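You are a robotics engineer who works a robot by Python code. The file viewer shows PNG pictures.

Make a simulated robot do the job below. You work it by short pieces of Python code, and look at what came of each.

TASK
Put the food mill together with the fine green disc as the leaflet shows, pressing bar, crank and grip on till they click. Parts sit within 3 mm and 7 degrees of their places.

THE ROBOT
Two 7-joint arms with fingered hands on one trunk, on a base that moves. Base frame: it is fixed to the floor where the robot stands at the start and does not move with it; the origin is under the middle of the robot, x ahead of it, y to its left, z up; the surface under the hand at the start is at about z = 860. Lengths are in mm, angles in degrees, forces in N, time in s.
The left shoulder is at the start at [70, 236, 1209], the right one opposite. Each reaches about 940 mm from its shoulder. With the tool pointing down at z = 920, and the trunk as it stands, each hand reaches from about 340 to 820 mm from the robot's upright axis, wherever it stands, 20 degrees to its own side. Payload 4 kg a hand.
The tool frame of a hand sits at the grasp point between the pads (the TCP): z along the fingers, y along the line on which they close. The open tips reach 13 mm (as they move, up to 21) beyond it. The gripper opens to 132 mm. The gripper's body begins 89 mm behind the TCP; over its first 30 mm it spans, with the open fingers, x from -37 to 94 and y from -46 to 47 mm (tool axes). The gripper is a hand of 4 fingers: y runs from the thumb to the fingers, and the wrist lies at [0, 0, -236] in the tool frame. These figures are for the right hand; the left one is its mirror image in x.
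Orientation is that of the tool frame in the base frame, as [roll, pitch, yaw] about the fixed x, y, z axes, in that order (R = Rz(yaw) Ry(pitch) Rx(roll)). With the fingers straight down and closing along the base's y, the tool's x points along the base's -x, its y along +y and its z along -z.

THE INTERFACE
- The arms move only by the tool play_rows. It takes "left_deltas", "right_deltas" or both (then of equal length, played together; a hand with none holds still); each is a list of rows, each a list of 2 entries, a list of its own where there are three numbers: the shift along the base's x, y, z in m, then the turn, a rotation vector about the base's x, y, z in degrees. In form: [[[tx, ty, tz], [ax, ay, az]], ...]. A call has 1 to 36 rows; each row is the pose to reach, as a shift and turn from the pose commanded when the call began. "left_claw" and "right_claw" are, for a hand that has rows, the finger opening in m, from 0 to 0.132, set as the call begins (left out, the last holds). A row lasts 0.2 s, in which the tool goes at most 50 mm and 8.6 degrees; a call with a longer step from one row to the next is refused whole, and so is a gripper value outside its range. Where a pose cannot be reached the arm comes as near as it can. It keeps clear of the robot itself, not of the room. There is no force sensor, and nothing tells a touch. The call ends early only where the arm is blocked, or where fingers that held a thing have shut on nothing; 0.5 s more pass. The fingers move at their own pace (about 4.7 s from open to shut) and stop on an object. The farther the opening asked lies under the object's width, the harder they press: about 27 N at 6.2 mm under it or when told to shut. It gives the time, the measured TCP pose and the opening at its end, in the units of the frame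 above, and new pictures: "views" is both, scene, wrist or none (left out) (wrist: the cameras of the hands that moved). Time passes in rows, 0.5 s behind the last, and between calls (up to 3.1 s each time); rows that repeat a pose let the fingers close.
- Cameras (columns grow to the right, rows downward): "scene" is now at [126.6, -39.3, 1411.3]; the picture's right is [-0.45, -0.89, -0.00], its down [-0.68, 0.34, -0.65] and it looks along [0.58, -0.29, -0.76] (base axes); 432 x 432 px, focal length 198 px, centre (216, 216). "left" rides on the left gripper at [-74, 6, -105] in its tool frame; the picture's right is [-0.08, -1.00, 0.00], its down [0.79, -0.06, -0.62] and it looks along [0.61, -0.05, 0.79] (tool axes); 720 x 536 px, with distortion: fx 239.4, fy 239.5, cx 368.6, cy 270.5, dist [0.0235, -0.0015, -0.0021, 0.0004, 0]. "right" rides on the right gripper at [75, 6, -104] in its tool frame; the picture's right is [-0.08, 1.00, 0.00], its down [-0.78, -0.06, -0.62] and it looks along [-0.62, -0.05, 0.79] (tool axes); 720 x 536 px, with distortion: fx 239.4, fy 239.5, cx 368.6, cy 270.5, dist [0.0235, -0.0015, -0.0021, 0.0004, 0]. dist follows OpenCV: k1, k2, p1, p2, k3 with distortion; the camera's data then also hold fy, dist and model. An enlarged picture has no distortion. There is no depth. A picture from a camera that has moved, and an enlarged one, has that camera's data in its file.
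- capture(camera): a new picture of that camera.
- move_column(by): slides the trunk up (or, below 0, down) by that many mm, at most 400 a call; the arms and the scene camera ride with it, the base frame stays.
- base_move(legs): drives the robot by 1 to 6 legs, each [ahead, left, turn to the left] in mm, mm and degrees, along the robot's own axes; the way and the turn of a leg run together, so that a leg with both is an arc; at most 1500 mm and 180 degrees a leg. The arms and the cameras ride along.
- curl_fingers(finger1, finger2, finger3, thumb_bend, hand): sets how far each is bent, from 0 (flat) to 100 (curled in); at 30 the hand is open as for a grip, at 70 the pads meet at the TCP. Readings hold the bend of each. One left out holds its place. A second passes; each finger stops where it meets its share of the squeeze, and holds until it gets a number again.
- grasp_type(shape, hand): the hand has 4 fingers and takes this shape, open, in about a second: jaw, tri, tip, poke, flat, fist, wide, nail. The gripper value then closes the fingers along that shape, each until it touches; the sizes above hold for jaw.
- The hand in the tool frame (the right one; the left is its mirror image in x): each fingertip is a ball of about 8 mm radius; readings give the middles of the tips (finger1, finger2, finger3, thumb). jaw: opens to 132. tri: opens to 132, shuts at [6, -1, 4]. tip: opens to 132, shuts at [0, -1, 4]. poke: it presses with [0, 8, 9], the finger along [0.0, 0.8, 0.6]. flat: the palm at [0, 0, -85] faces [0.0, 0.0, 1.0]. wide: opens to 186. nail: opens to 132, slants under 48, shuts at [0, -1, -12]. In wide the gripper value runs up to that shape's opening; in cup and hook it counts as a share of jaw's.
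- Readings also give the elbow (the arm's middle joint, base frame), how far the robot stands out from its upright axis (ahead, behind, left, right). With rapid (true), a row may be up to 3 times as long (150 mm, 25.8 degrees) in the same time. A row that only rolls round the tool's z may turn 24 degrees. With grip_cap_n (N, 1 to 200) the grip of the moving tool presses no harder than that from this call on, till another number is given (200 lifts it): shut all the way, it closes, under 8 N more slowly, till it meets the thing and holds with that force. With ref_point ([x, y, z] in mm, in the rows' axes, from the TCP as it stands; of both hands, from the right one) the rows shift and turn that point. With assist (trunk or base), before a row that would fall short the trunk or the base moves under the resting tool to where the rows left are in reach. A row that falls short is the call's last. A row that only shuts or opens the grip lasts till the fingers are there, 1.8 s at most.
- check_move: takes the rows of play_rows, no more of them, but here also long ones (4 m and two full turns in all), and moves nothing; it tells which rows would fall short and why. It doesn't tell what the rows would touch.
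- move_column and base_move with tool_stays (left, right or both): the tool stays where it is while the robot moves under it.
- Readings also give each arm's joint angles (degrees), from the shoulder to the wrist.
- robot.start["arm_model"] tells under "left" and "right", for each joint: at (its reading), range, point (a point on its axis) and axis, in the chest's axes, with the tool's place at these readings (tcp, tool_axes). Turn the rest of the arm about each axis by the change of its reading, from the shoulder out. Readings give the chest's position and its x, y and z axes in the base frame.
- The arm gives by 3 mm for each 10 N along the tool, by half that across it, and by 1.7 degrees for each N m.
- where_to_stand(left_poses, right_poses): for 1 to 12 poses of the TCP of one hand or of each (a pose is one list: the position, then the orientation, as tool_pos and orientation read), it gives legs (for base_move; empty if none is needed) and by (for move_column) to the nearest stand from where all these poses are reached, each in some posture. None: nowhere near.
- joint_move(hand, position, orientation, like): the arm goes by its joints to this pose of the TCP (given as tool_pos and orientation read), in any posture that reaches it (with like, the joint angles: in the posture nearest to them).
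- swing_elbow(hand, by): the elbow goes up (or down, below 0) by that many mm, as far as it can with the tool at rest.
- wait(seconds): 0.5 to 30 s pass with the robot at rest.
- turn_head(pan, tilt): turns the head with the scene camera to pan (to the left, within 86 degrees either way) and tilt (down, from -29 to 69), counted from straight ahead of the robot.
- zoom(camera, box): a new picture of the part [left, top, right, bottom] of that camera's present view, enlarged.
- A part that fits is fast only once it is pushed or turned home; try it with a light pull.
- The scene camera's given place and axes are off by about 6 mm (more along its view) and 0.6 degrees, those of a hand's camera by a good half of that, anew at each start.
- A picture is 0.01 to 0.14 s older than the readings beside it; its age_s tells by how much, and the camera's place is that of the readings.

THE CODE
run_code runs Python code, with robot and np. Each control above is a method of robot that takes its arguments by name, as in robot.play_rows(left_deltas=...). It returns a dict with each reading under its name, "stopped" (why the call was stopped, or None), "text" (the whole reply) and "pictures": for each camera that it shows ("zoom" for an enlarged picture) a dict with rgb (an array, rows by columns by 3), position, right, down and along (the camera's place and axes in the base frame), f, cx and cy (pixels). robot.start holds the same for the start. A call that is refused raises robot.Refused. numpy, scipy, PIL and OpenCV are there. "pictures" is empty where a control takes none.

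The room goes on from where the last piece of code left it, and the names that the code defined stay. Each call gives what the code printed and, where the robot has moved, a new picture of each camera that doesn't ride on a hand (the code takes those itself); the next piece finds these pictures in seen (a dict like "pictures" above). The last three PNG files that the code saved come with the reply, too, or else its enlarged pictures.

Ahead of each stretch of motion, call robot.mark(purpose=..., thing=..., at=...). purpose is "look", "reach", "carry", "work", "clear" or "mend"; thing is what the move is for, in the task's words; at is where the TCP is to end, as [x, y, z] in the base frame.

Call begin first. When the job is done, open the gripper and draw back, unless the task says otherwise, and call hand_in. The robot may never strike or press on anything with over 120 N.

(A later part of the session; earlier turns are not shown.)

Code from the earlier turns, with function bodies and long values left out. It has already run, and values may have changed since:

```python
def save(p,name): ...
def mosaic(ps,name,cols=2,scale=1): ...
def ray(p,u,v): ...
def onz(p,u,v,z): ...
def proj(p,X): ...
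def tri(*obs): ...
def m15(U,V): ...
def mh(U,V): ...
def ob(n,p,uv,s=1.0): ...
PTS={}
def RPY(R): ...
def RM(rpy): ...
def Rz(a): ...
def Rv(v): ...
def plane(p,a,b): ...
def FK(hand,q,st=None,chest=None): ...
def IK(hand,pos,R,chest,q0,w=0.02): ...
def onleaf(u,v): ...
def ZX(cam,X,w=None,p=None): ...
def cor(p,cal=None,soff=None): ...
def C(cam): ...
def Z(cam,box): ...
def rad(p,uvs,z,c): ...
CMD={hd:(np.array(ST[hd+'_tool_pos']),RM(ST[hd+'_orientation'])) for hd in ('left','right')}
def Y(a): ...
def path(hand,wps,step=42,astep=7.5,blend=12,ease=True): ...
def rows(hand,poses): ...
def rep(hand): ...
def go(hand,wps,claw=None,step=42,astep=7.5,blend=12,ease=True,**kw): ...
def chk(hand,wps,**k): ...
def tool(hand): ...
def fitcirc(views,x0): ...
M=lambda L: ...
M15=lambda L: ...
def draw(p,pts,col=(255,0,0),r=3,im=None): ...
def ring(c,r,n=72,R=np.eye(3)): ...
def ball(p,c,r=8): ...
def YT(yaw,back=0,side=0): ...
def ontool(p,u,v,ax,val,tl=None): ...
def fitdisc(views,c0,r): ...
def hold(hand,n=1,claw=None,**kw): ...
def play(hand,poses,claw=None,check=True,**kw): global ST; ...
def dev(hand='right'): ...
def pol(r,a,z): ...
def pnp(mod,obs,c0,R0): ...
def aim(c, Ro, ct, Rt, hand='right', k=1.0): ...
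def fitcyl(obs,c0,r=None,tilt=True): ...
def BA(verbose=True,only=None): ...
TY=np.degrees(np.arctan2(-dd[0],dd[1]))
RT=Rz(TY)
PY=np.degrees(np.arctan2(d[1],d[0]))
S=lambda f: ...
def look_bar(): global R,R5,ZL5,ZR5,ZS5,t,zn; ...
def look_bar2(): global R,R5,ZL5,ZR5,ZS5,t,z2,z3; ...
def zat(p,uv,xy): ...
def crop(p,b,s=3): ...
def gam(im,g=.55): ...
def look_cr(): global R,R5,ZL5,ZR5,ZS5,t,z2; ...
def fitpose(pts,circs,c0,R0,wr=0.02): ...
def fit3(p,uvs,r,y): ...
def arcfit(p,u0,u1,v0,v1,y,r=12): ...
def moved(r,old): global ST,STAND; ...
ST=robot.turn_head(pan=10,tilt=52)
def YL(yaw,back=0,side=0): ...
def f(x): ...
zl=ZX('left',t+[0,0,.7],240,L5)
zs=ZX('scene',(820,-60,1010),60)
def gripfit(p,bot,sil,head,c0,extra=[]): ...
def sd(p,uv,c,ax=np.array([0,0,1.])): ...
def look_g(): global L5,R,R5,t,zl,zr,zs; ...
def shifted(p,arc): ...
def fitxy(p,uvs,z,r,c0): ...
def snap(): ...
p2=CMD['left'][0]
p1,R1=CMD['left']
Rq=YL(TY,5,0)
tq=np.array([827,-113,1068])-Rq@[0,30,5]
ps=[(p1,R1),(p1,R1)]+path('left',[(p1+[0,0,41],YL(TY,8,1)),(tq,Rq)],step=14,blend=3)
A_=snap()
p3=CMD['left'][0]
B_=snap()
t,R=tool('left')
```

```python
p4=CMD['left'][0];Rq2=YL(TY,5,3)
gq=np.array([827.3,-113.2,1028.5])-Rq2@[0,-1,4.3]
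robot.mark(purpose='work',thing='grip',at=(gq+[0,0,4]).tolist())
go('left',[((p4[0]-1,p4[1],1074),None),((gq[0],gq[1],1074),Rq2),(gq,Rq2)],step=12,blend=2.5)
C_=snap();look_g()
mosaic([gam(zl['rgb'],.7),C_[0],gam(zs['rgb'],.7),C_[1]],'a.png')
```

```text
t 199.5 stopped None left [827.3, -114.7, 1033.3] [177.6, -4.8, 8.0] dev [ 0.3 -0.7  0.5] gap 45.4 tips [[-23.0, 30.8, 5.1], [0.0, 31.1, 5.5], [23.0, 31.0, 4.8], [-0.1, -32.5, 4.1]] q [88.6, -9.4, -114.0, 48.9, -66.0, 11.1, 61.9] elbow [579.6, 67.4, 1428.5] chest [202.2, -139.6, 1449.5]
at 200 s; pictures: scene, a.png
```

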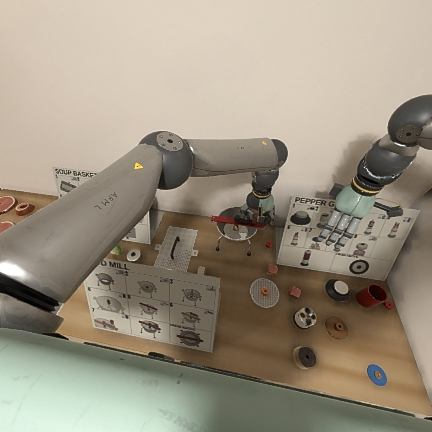

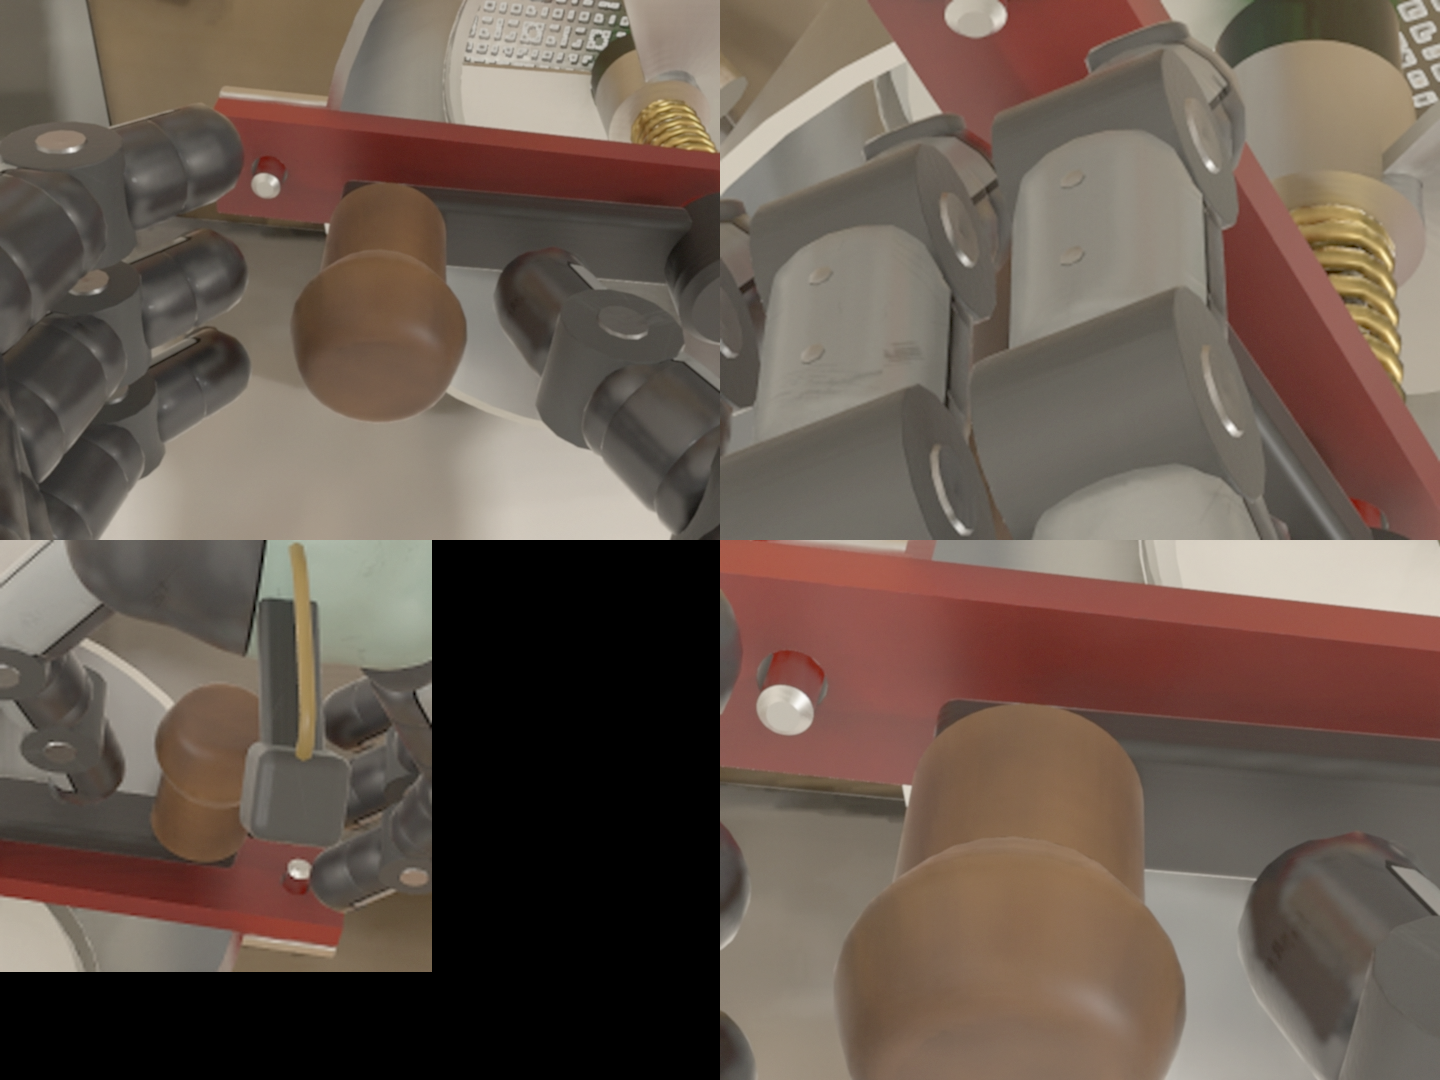

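```python
g2=gq+[0,1.8,0]
play('left',[(g2,Rq2)]*6,claw=16,grip_cap_n=6)
D_=snap();sD=ZX('scene',(822,-85,1000),30)
go('left',[(g2+[0,0,4.5],None)],step=2.2)
E_=snap();sE=ZX('scene',(822,-85,1000),30)
mosaic([D_[1],E_[1],gam(sD['rgb'],.7),gam(sE['rgb'],.7)],'a.png')
```

```text
t 201.2 stopped None left [826.5, -112.3, 1032.0] [177.6, -4.8, 8.0] dev [-0.5 -0.1 -0.8] gap 19.6 tips [[-22.9, 14.4, 5.0], [0.7, 19.4, 5.5], [22.7, 17.1, 5.0], [-0.5, -17.1, 3.7]] q [88.6, -9.0, -113.9, 49.3, -66.0, 10.9, 61.9] elbow [580.2, 67.9, 1428.0] chest [202.3, -139.3, 1449.5]
t 202.7 stopped None left [826.7, -110.9, 1034.8] [177.6, -4.8, 8.0] dev [-0.3  1.3 -2.5] gap 17.3 tips [[-23.5, 13.7, 5.1], [0.1, 18.6, 5.3], [22.5, 15.7, 4.9], [0.1, -19.3, 4.0]] q [89.0, -8.8, -113.6, 49.7, -66.3, 10.9, 62.0] elbow [581.4, 68.3, 1428.7] chest [202.4, -139.3, 1449.5]
at 203 s; pictures: scene, a.png
```

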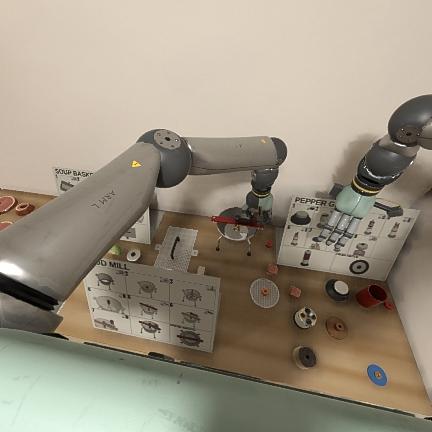

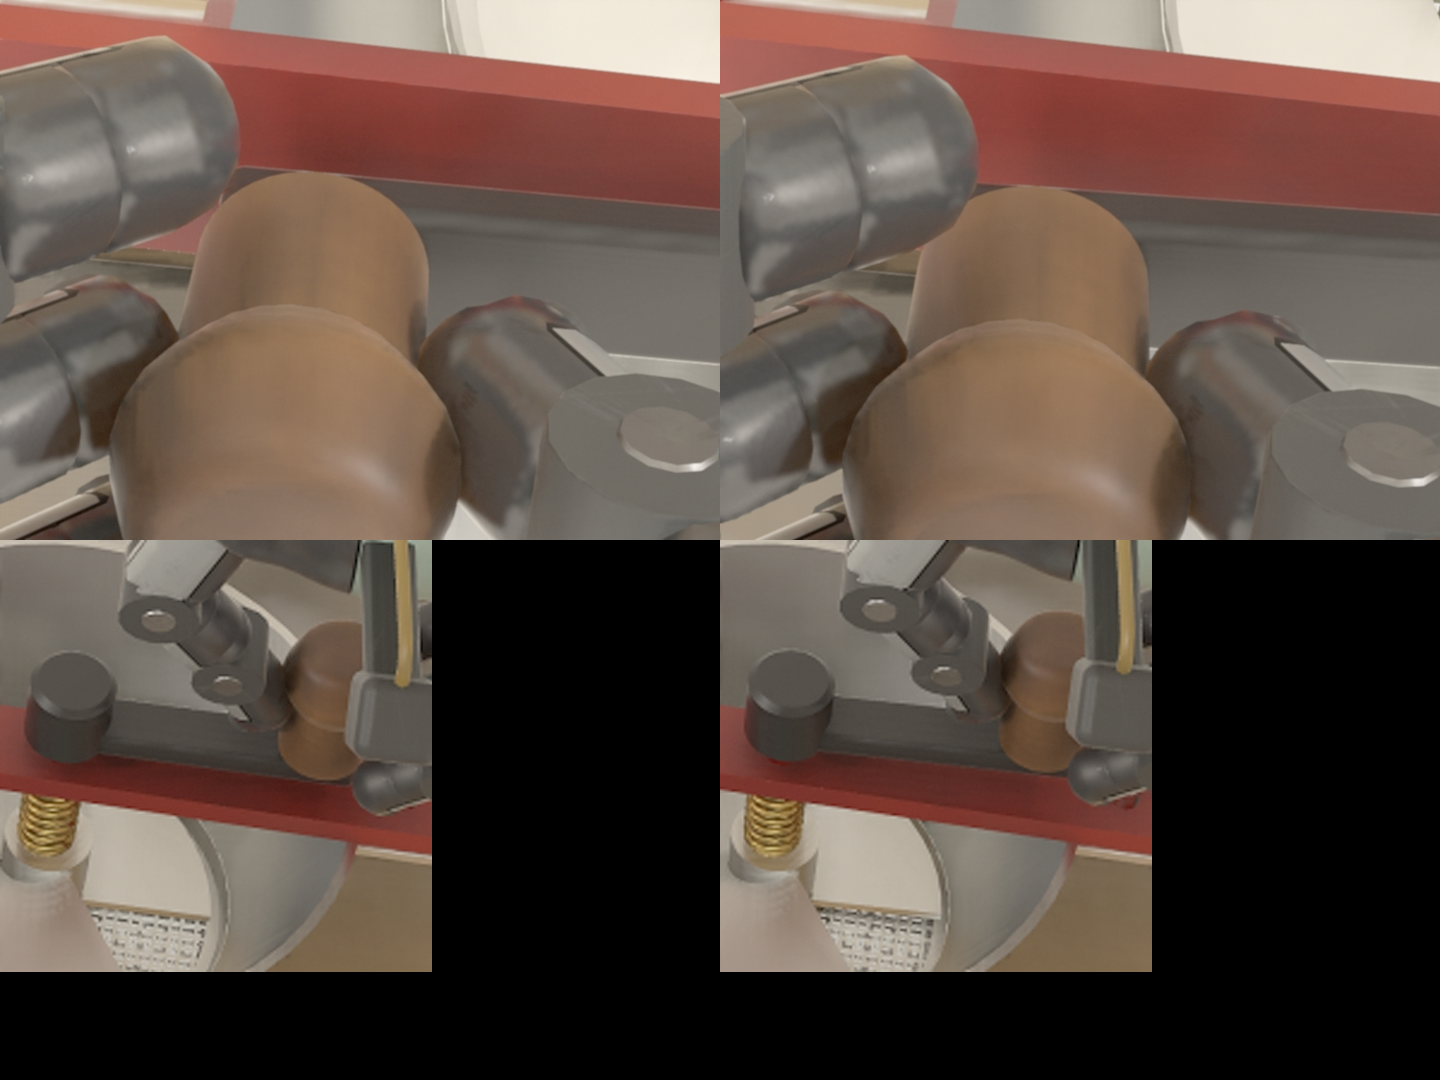

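```python
end=RT@[700,-60,1175]
robot.mark(purpose='clear',thing='grip',at=end.tolist())
play('left',[(g2+[0,0,2],Rq2),(g2+[0,0,.3],Rq2)])
ps=[CMD['left']]*2+path('left',[(g2+[0,0,62],None),(end,YL(TY,0,0))],step=30,blend=8)
play('left',ps,claw=110,grip_cap_n=200)
R5=C('right');L5=C('left')
fr=ZX('right',(818,-55,985),140,R5);fl=ZX('left',(818,-55,985),200,L5);fs=ZX('scene',(818,-43,975),62);fr2=ZX('right',(818,-43,950),60,R5)
mosaic([gam(a['rgb'],.75) for a in (fr,fl,fs,fr2)],'a.png')
```

```text
t 203.7 stopped None left [826.4, -111.8, 1033.2] [177.6, -4.8, 8.0] dev [-0.6  0.4  0.1] gap 17.3 tips [[-23.5, 13.7, 5.1], [0.1, 18.6, 5.3], [22.5, 15.7, 4.9], [-0.1, -18.2, 3.8]] q [88.7, -8.8, -113.7, 49.6, -66.1, 10.8, 61.9] elbow [579.8, 69.6, 1428.5] chest [202.1, -139.4, 1449.6]
t 209.8 stopped None left [699.9, 35.8, 1175.2] [-179.7, 0.2, 7.7] dev [-1.8  0.6  0.2] gap 111.3 tips [[-22.9, 63.1, 6.5], [-0.1, 63.5, 5.5], [23.1, 64.0, 5.3], [0.3, -65.3, 3.4]] q [113.5, 22.3, -115.1, 101.5, -70.6, 17.9, 77.2] elbow [525.9, 251.6, 1567.7] chest [202.5, -138.6, 1446.7]
at 210 s; pictures: scene, a.png
```

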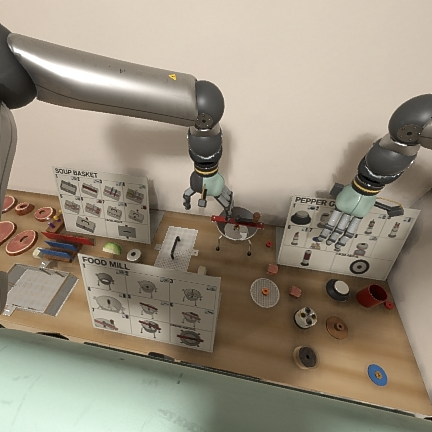

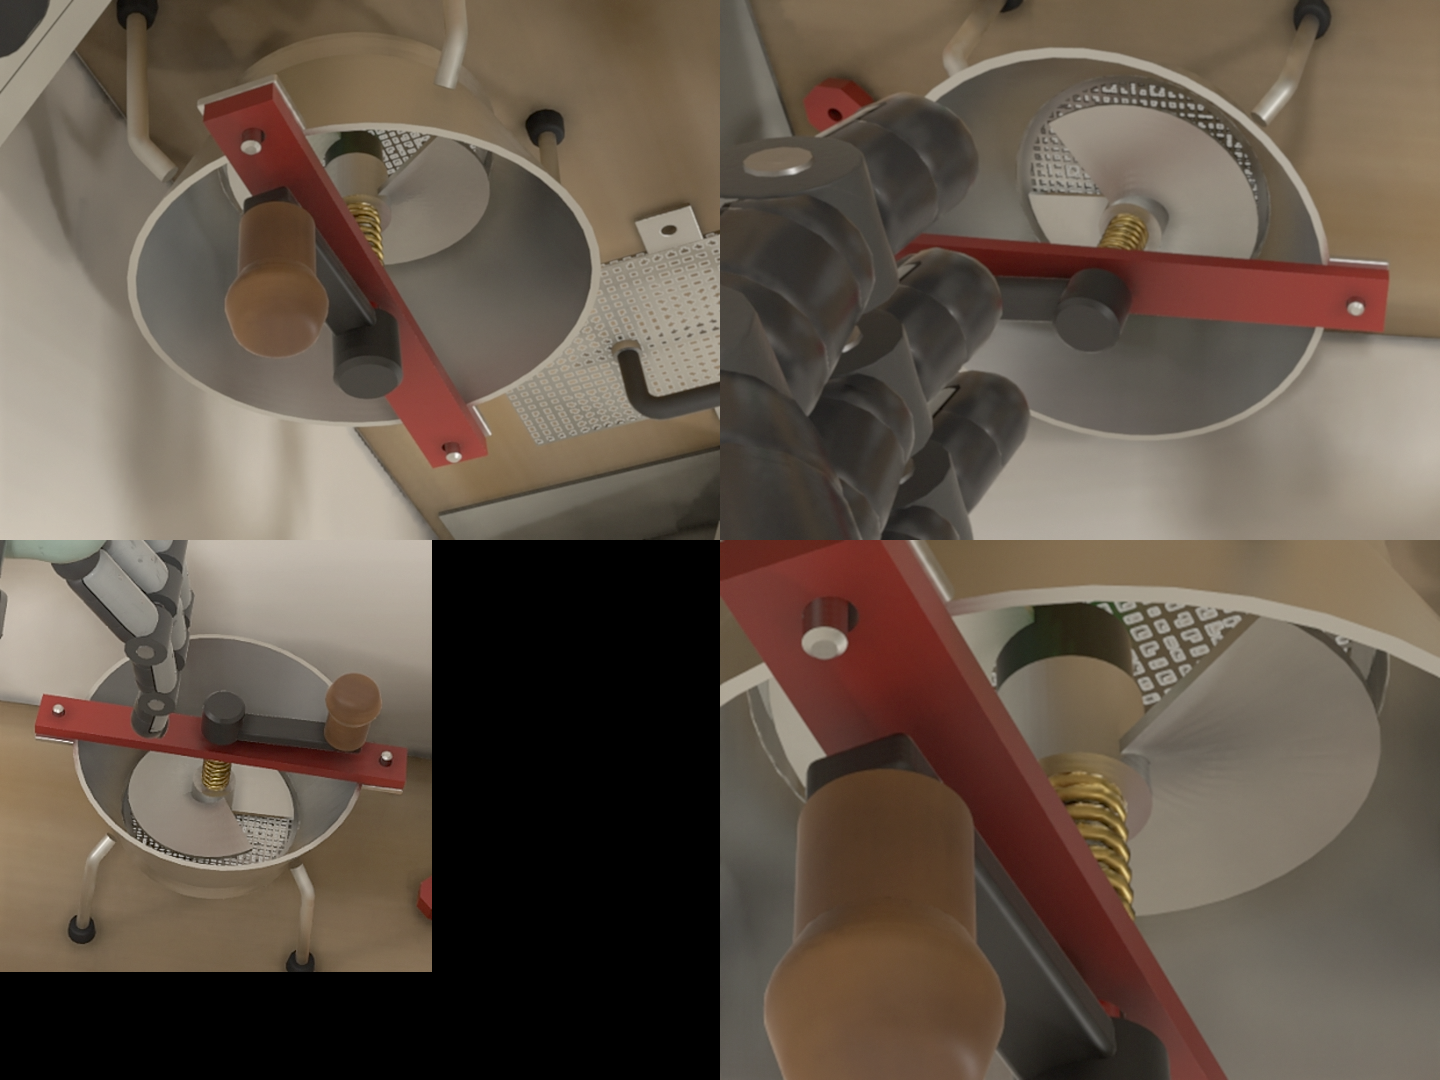

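```python
pL=tri((cor(fr),454,458),(cor(fl),*mh(1356,310)),(cor(fs),57.5,167))[0];pR=tri((cor(fr),250,149),(cor(fs),387,214))[0]
hub=tri((cor(fr),368,378),(cor(fl),*mh(1088,325)),(cor(fs),224,167))[0];hi=tri((cor(fl),*mh(1048,124)),(cor(fs),253,308))[0]
gt=tri((cor(fr),276,336),(cor(fs),355,148))[0]
c=(pL+pR)/2;print('pins',pL,pR,'centre',c)
print('crank hub top',(hub-np.r_[c[:2],0])@Rz(PY-180),'grip top',(gt-np.r_[c[:2],0])@Rz(PY-180),'blade high corner',(hi-np.r_[c[:2],0])@Rz(PY-180))
print('grip foot',(np.r_[fitxy(fr,[(278,201),(252,209),(304,210),(240,228),(315,228)],1010.5,11.6,gt[:2])[0]-c[:2],0])@Rz(PY-180))
pts=[PTS[k] for k in ('orange','blue','nut','leafTR')]+[[560.3,-348.3,971],[705.8,-571.3,942],[573,-465.6,889]]
mosaic([draw(Z('scene',[200,185,420,405]),pts,(0,255,0),4),Z('scene',[0,150,230,380])],'a.png',2,1.6)
```

```text
pins [807.1  54.  998.1] [ 831.9 -138.3  999.2] centre [819.5 -42.2 998.7]
crank hub top [   0.2   -0.3 1021.2] grip top [  70.5    2.5 1050.9] blade high corner [ 28.7 -45.  947.7]
grip foot [71.9  1.7  0. ]
at 210 s; pictures: a.png
```

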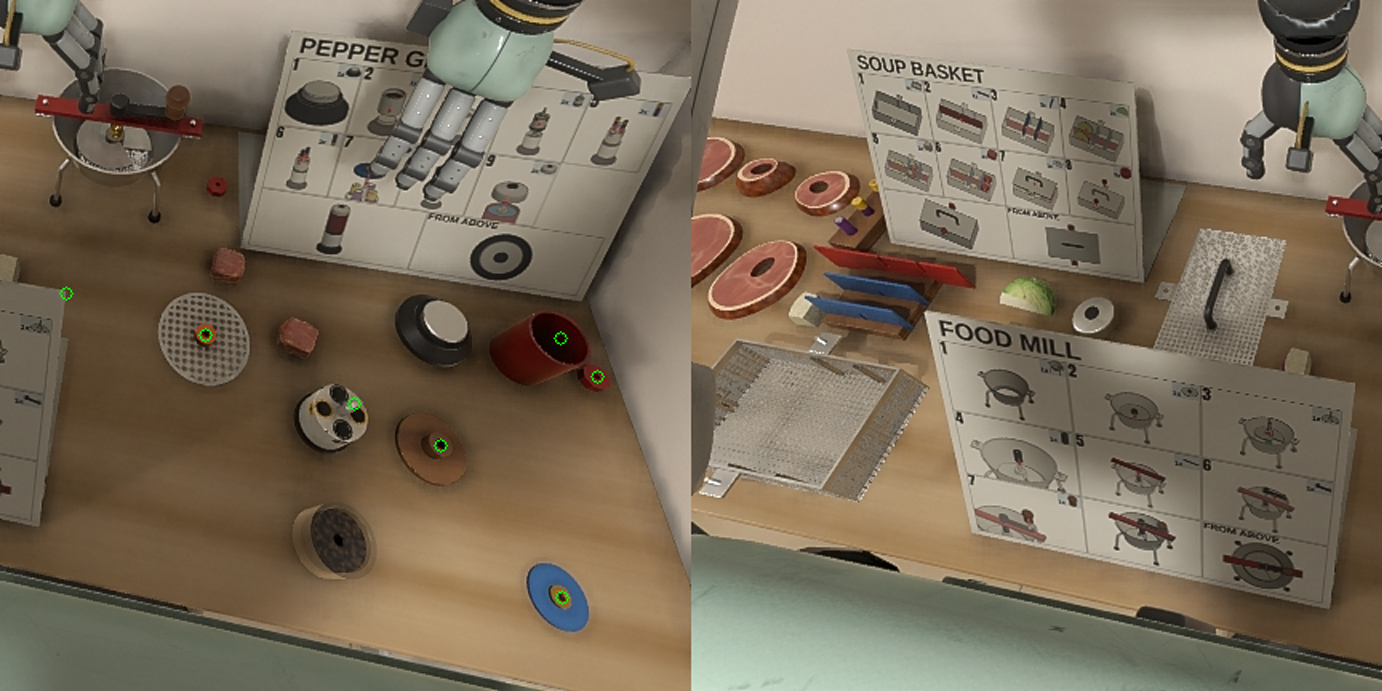

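Request:
hand_in()

```text
Handed in.
```

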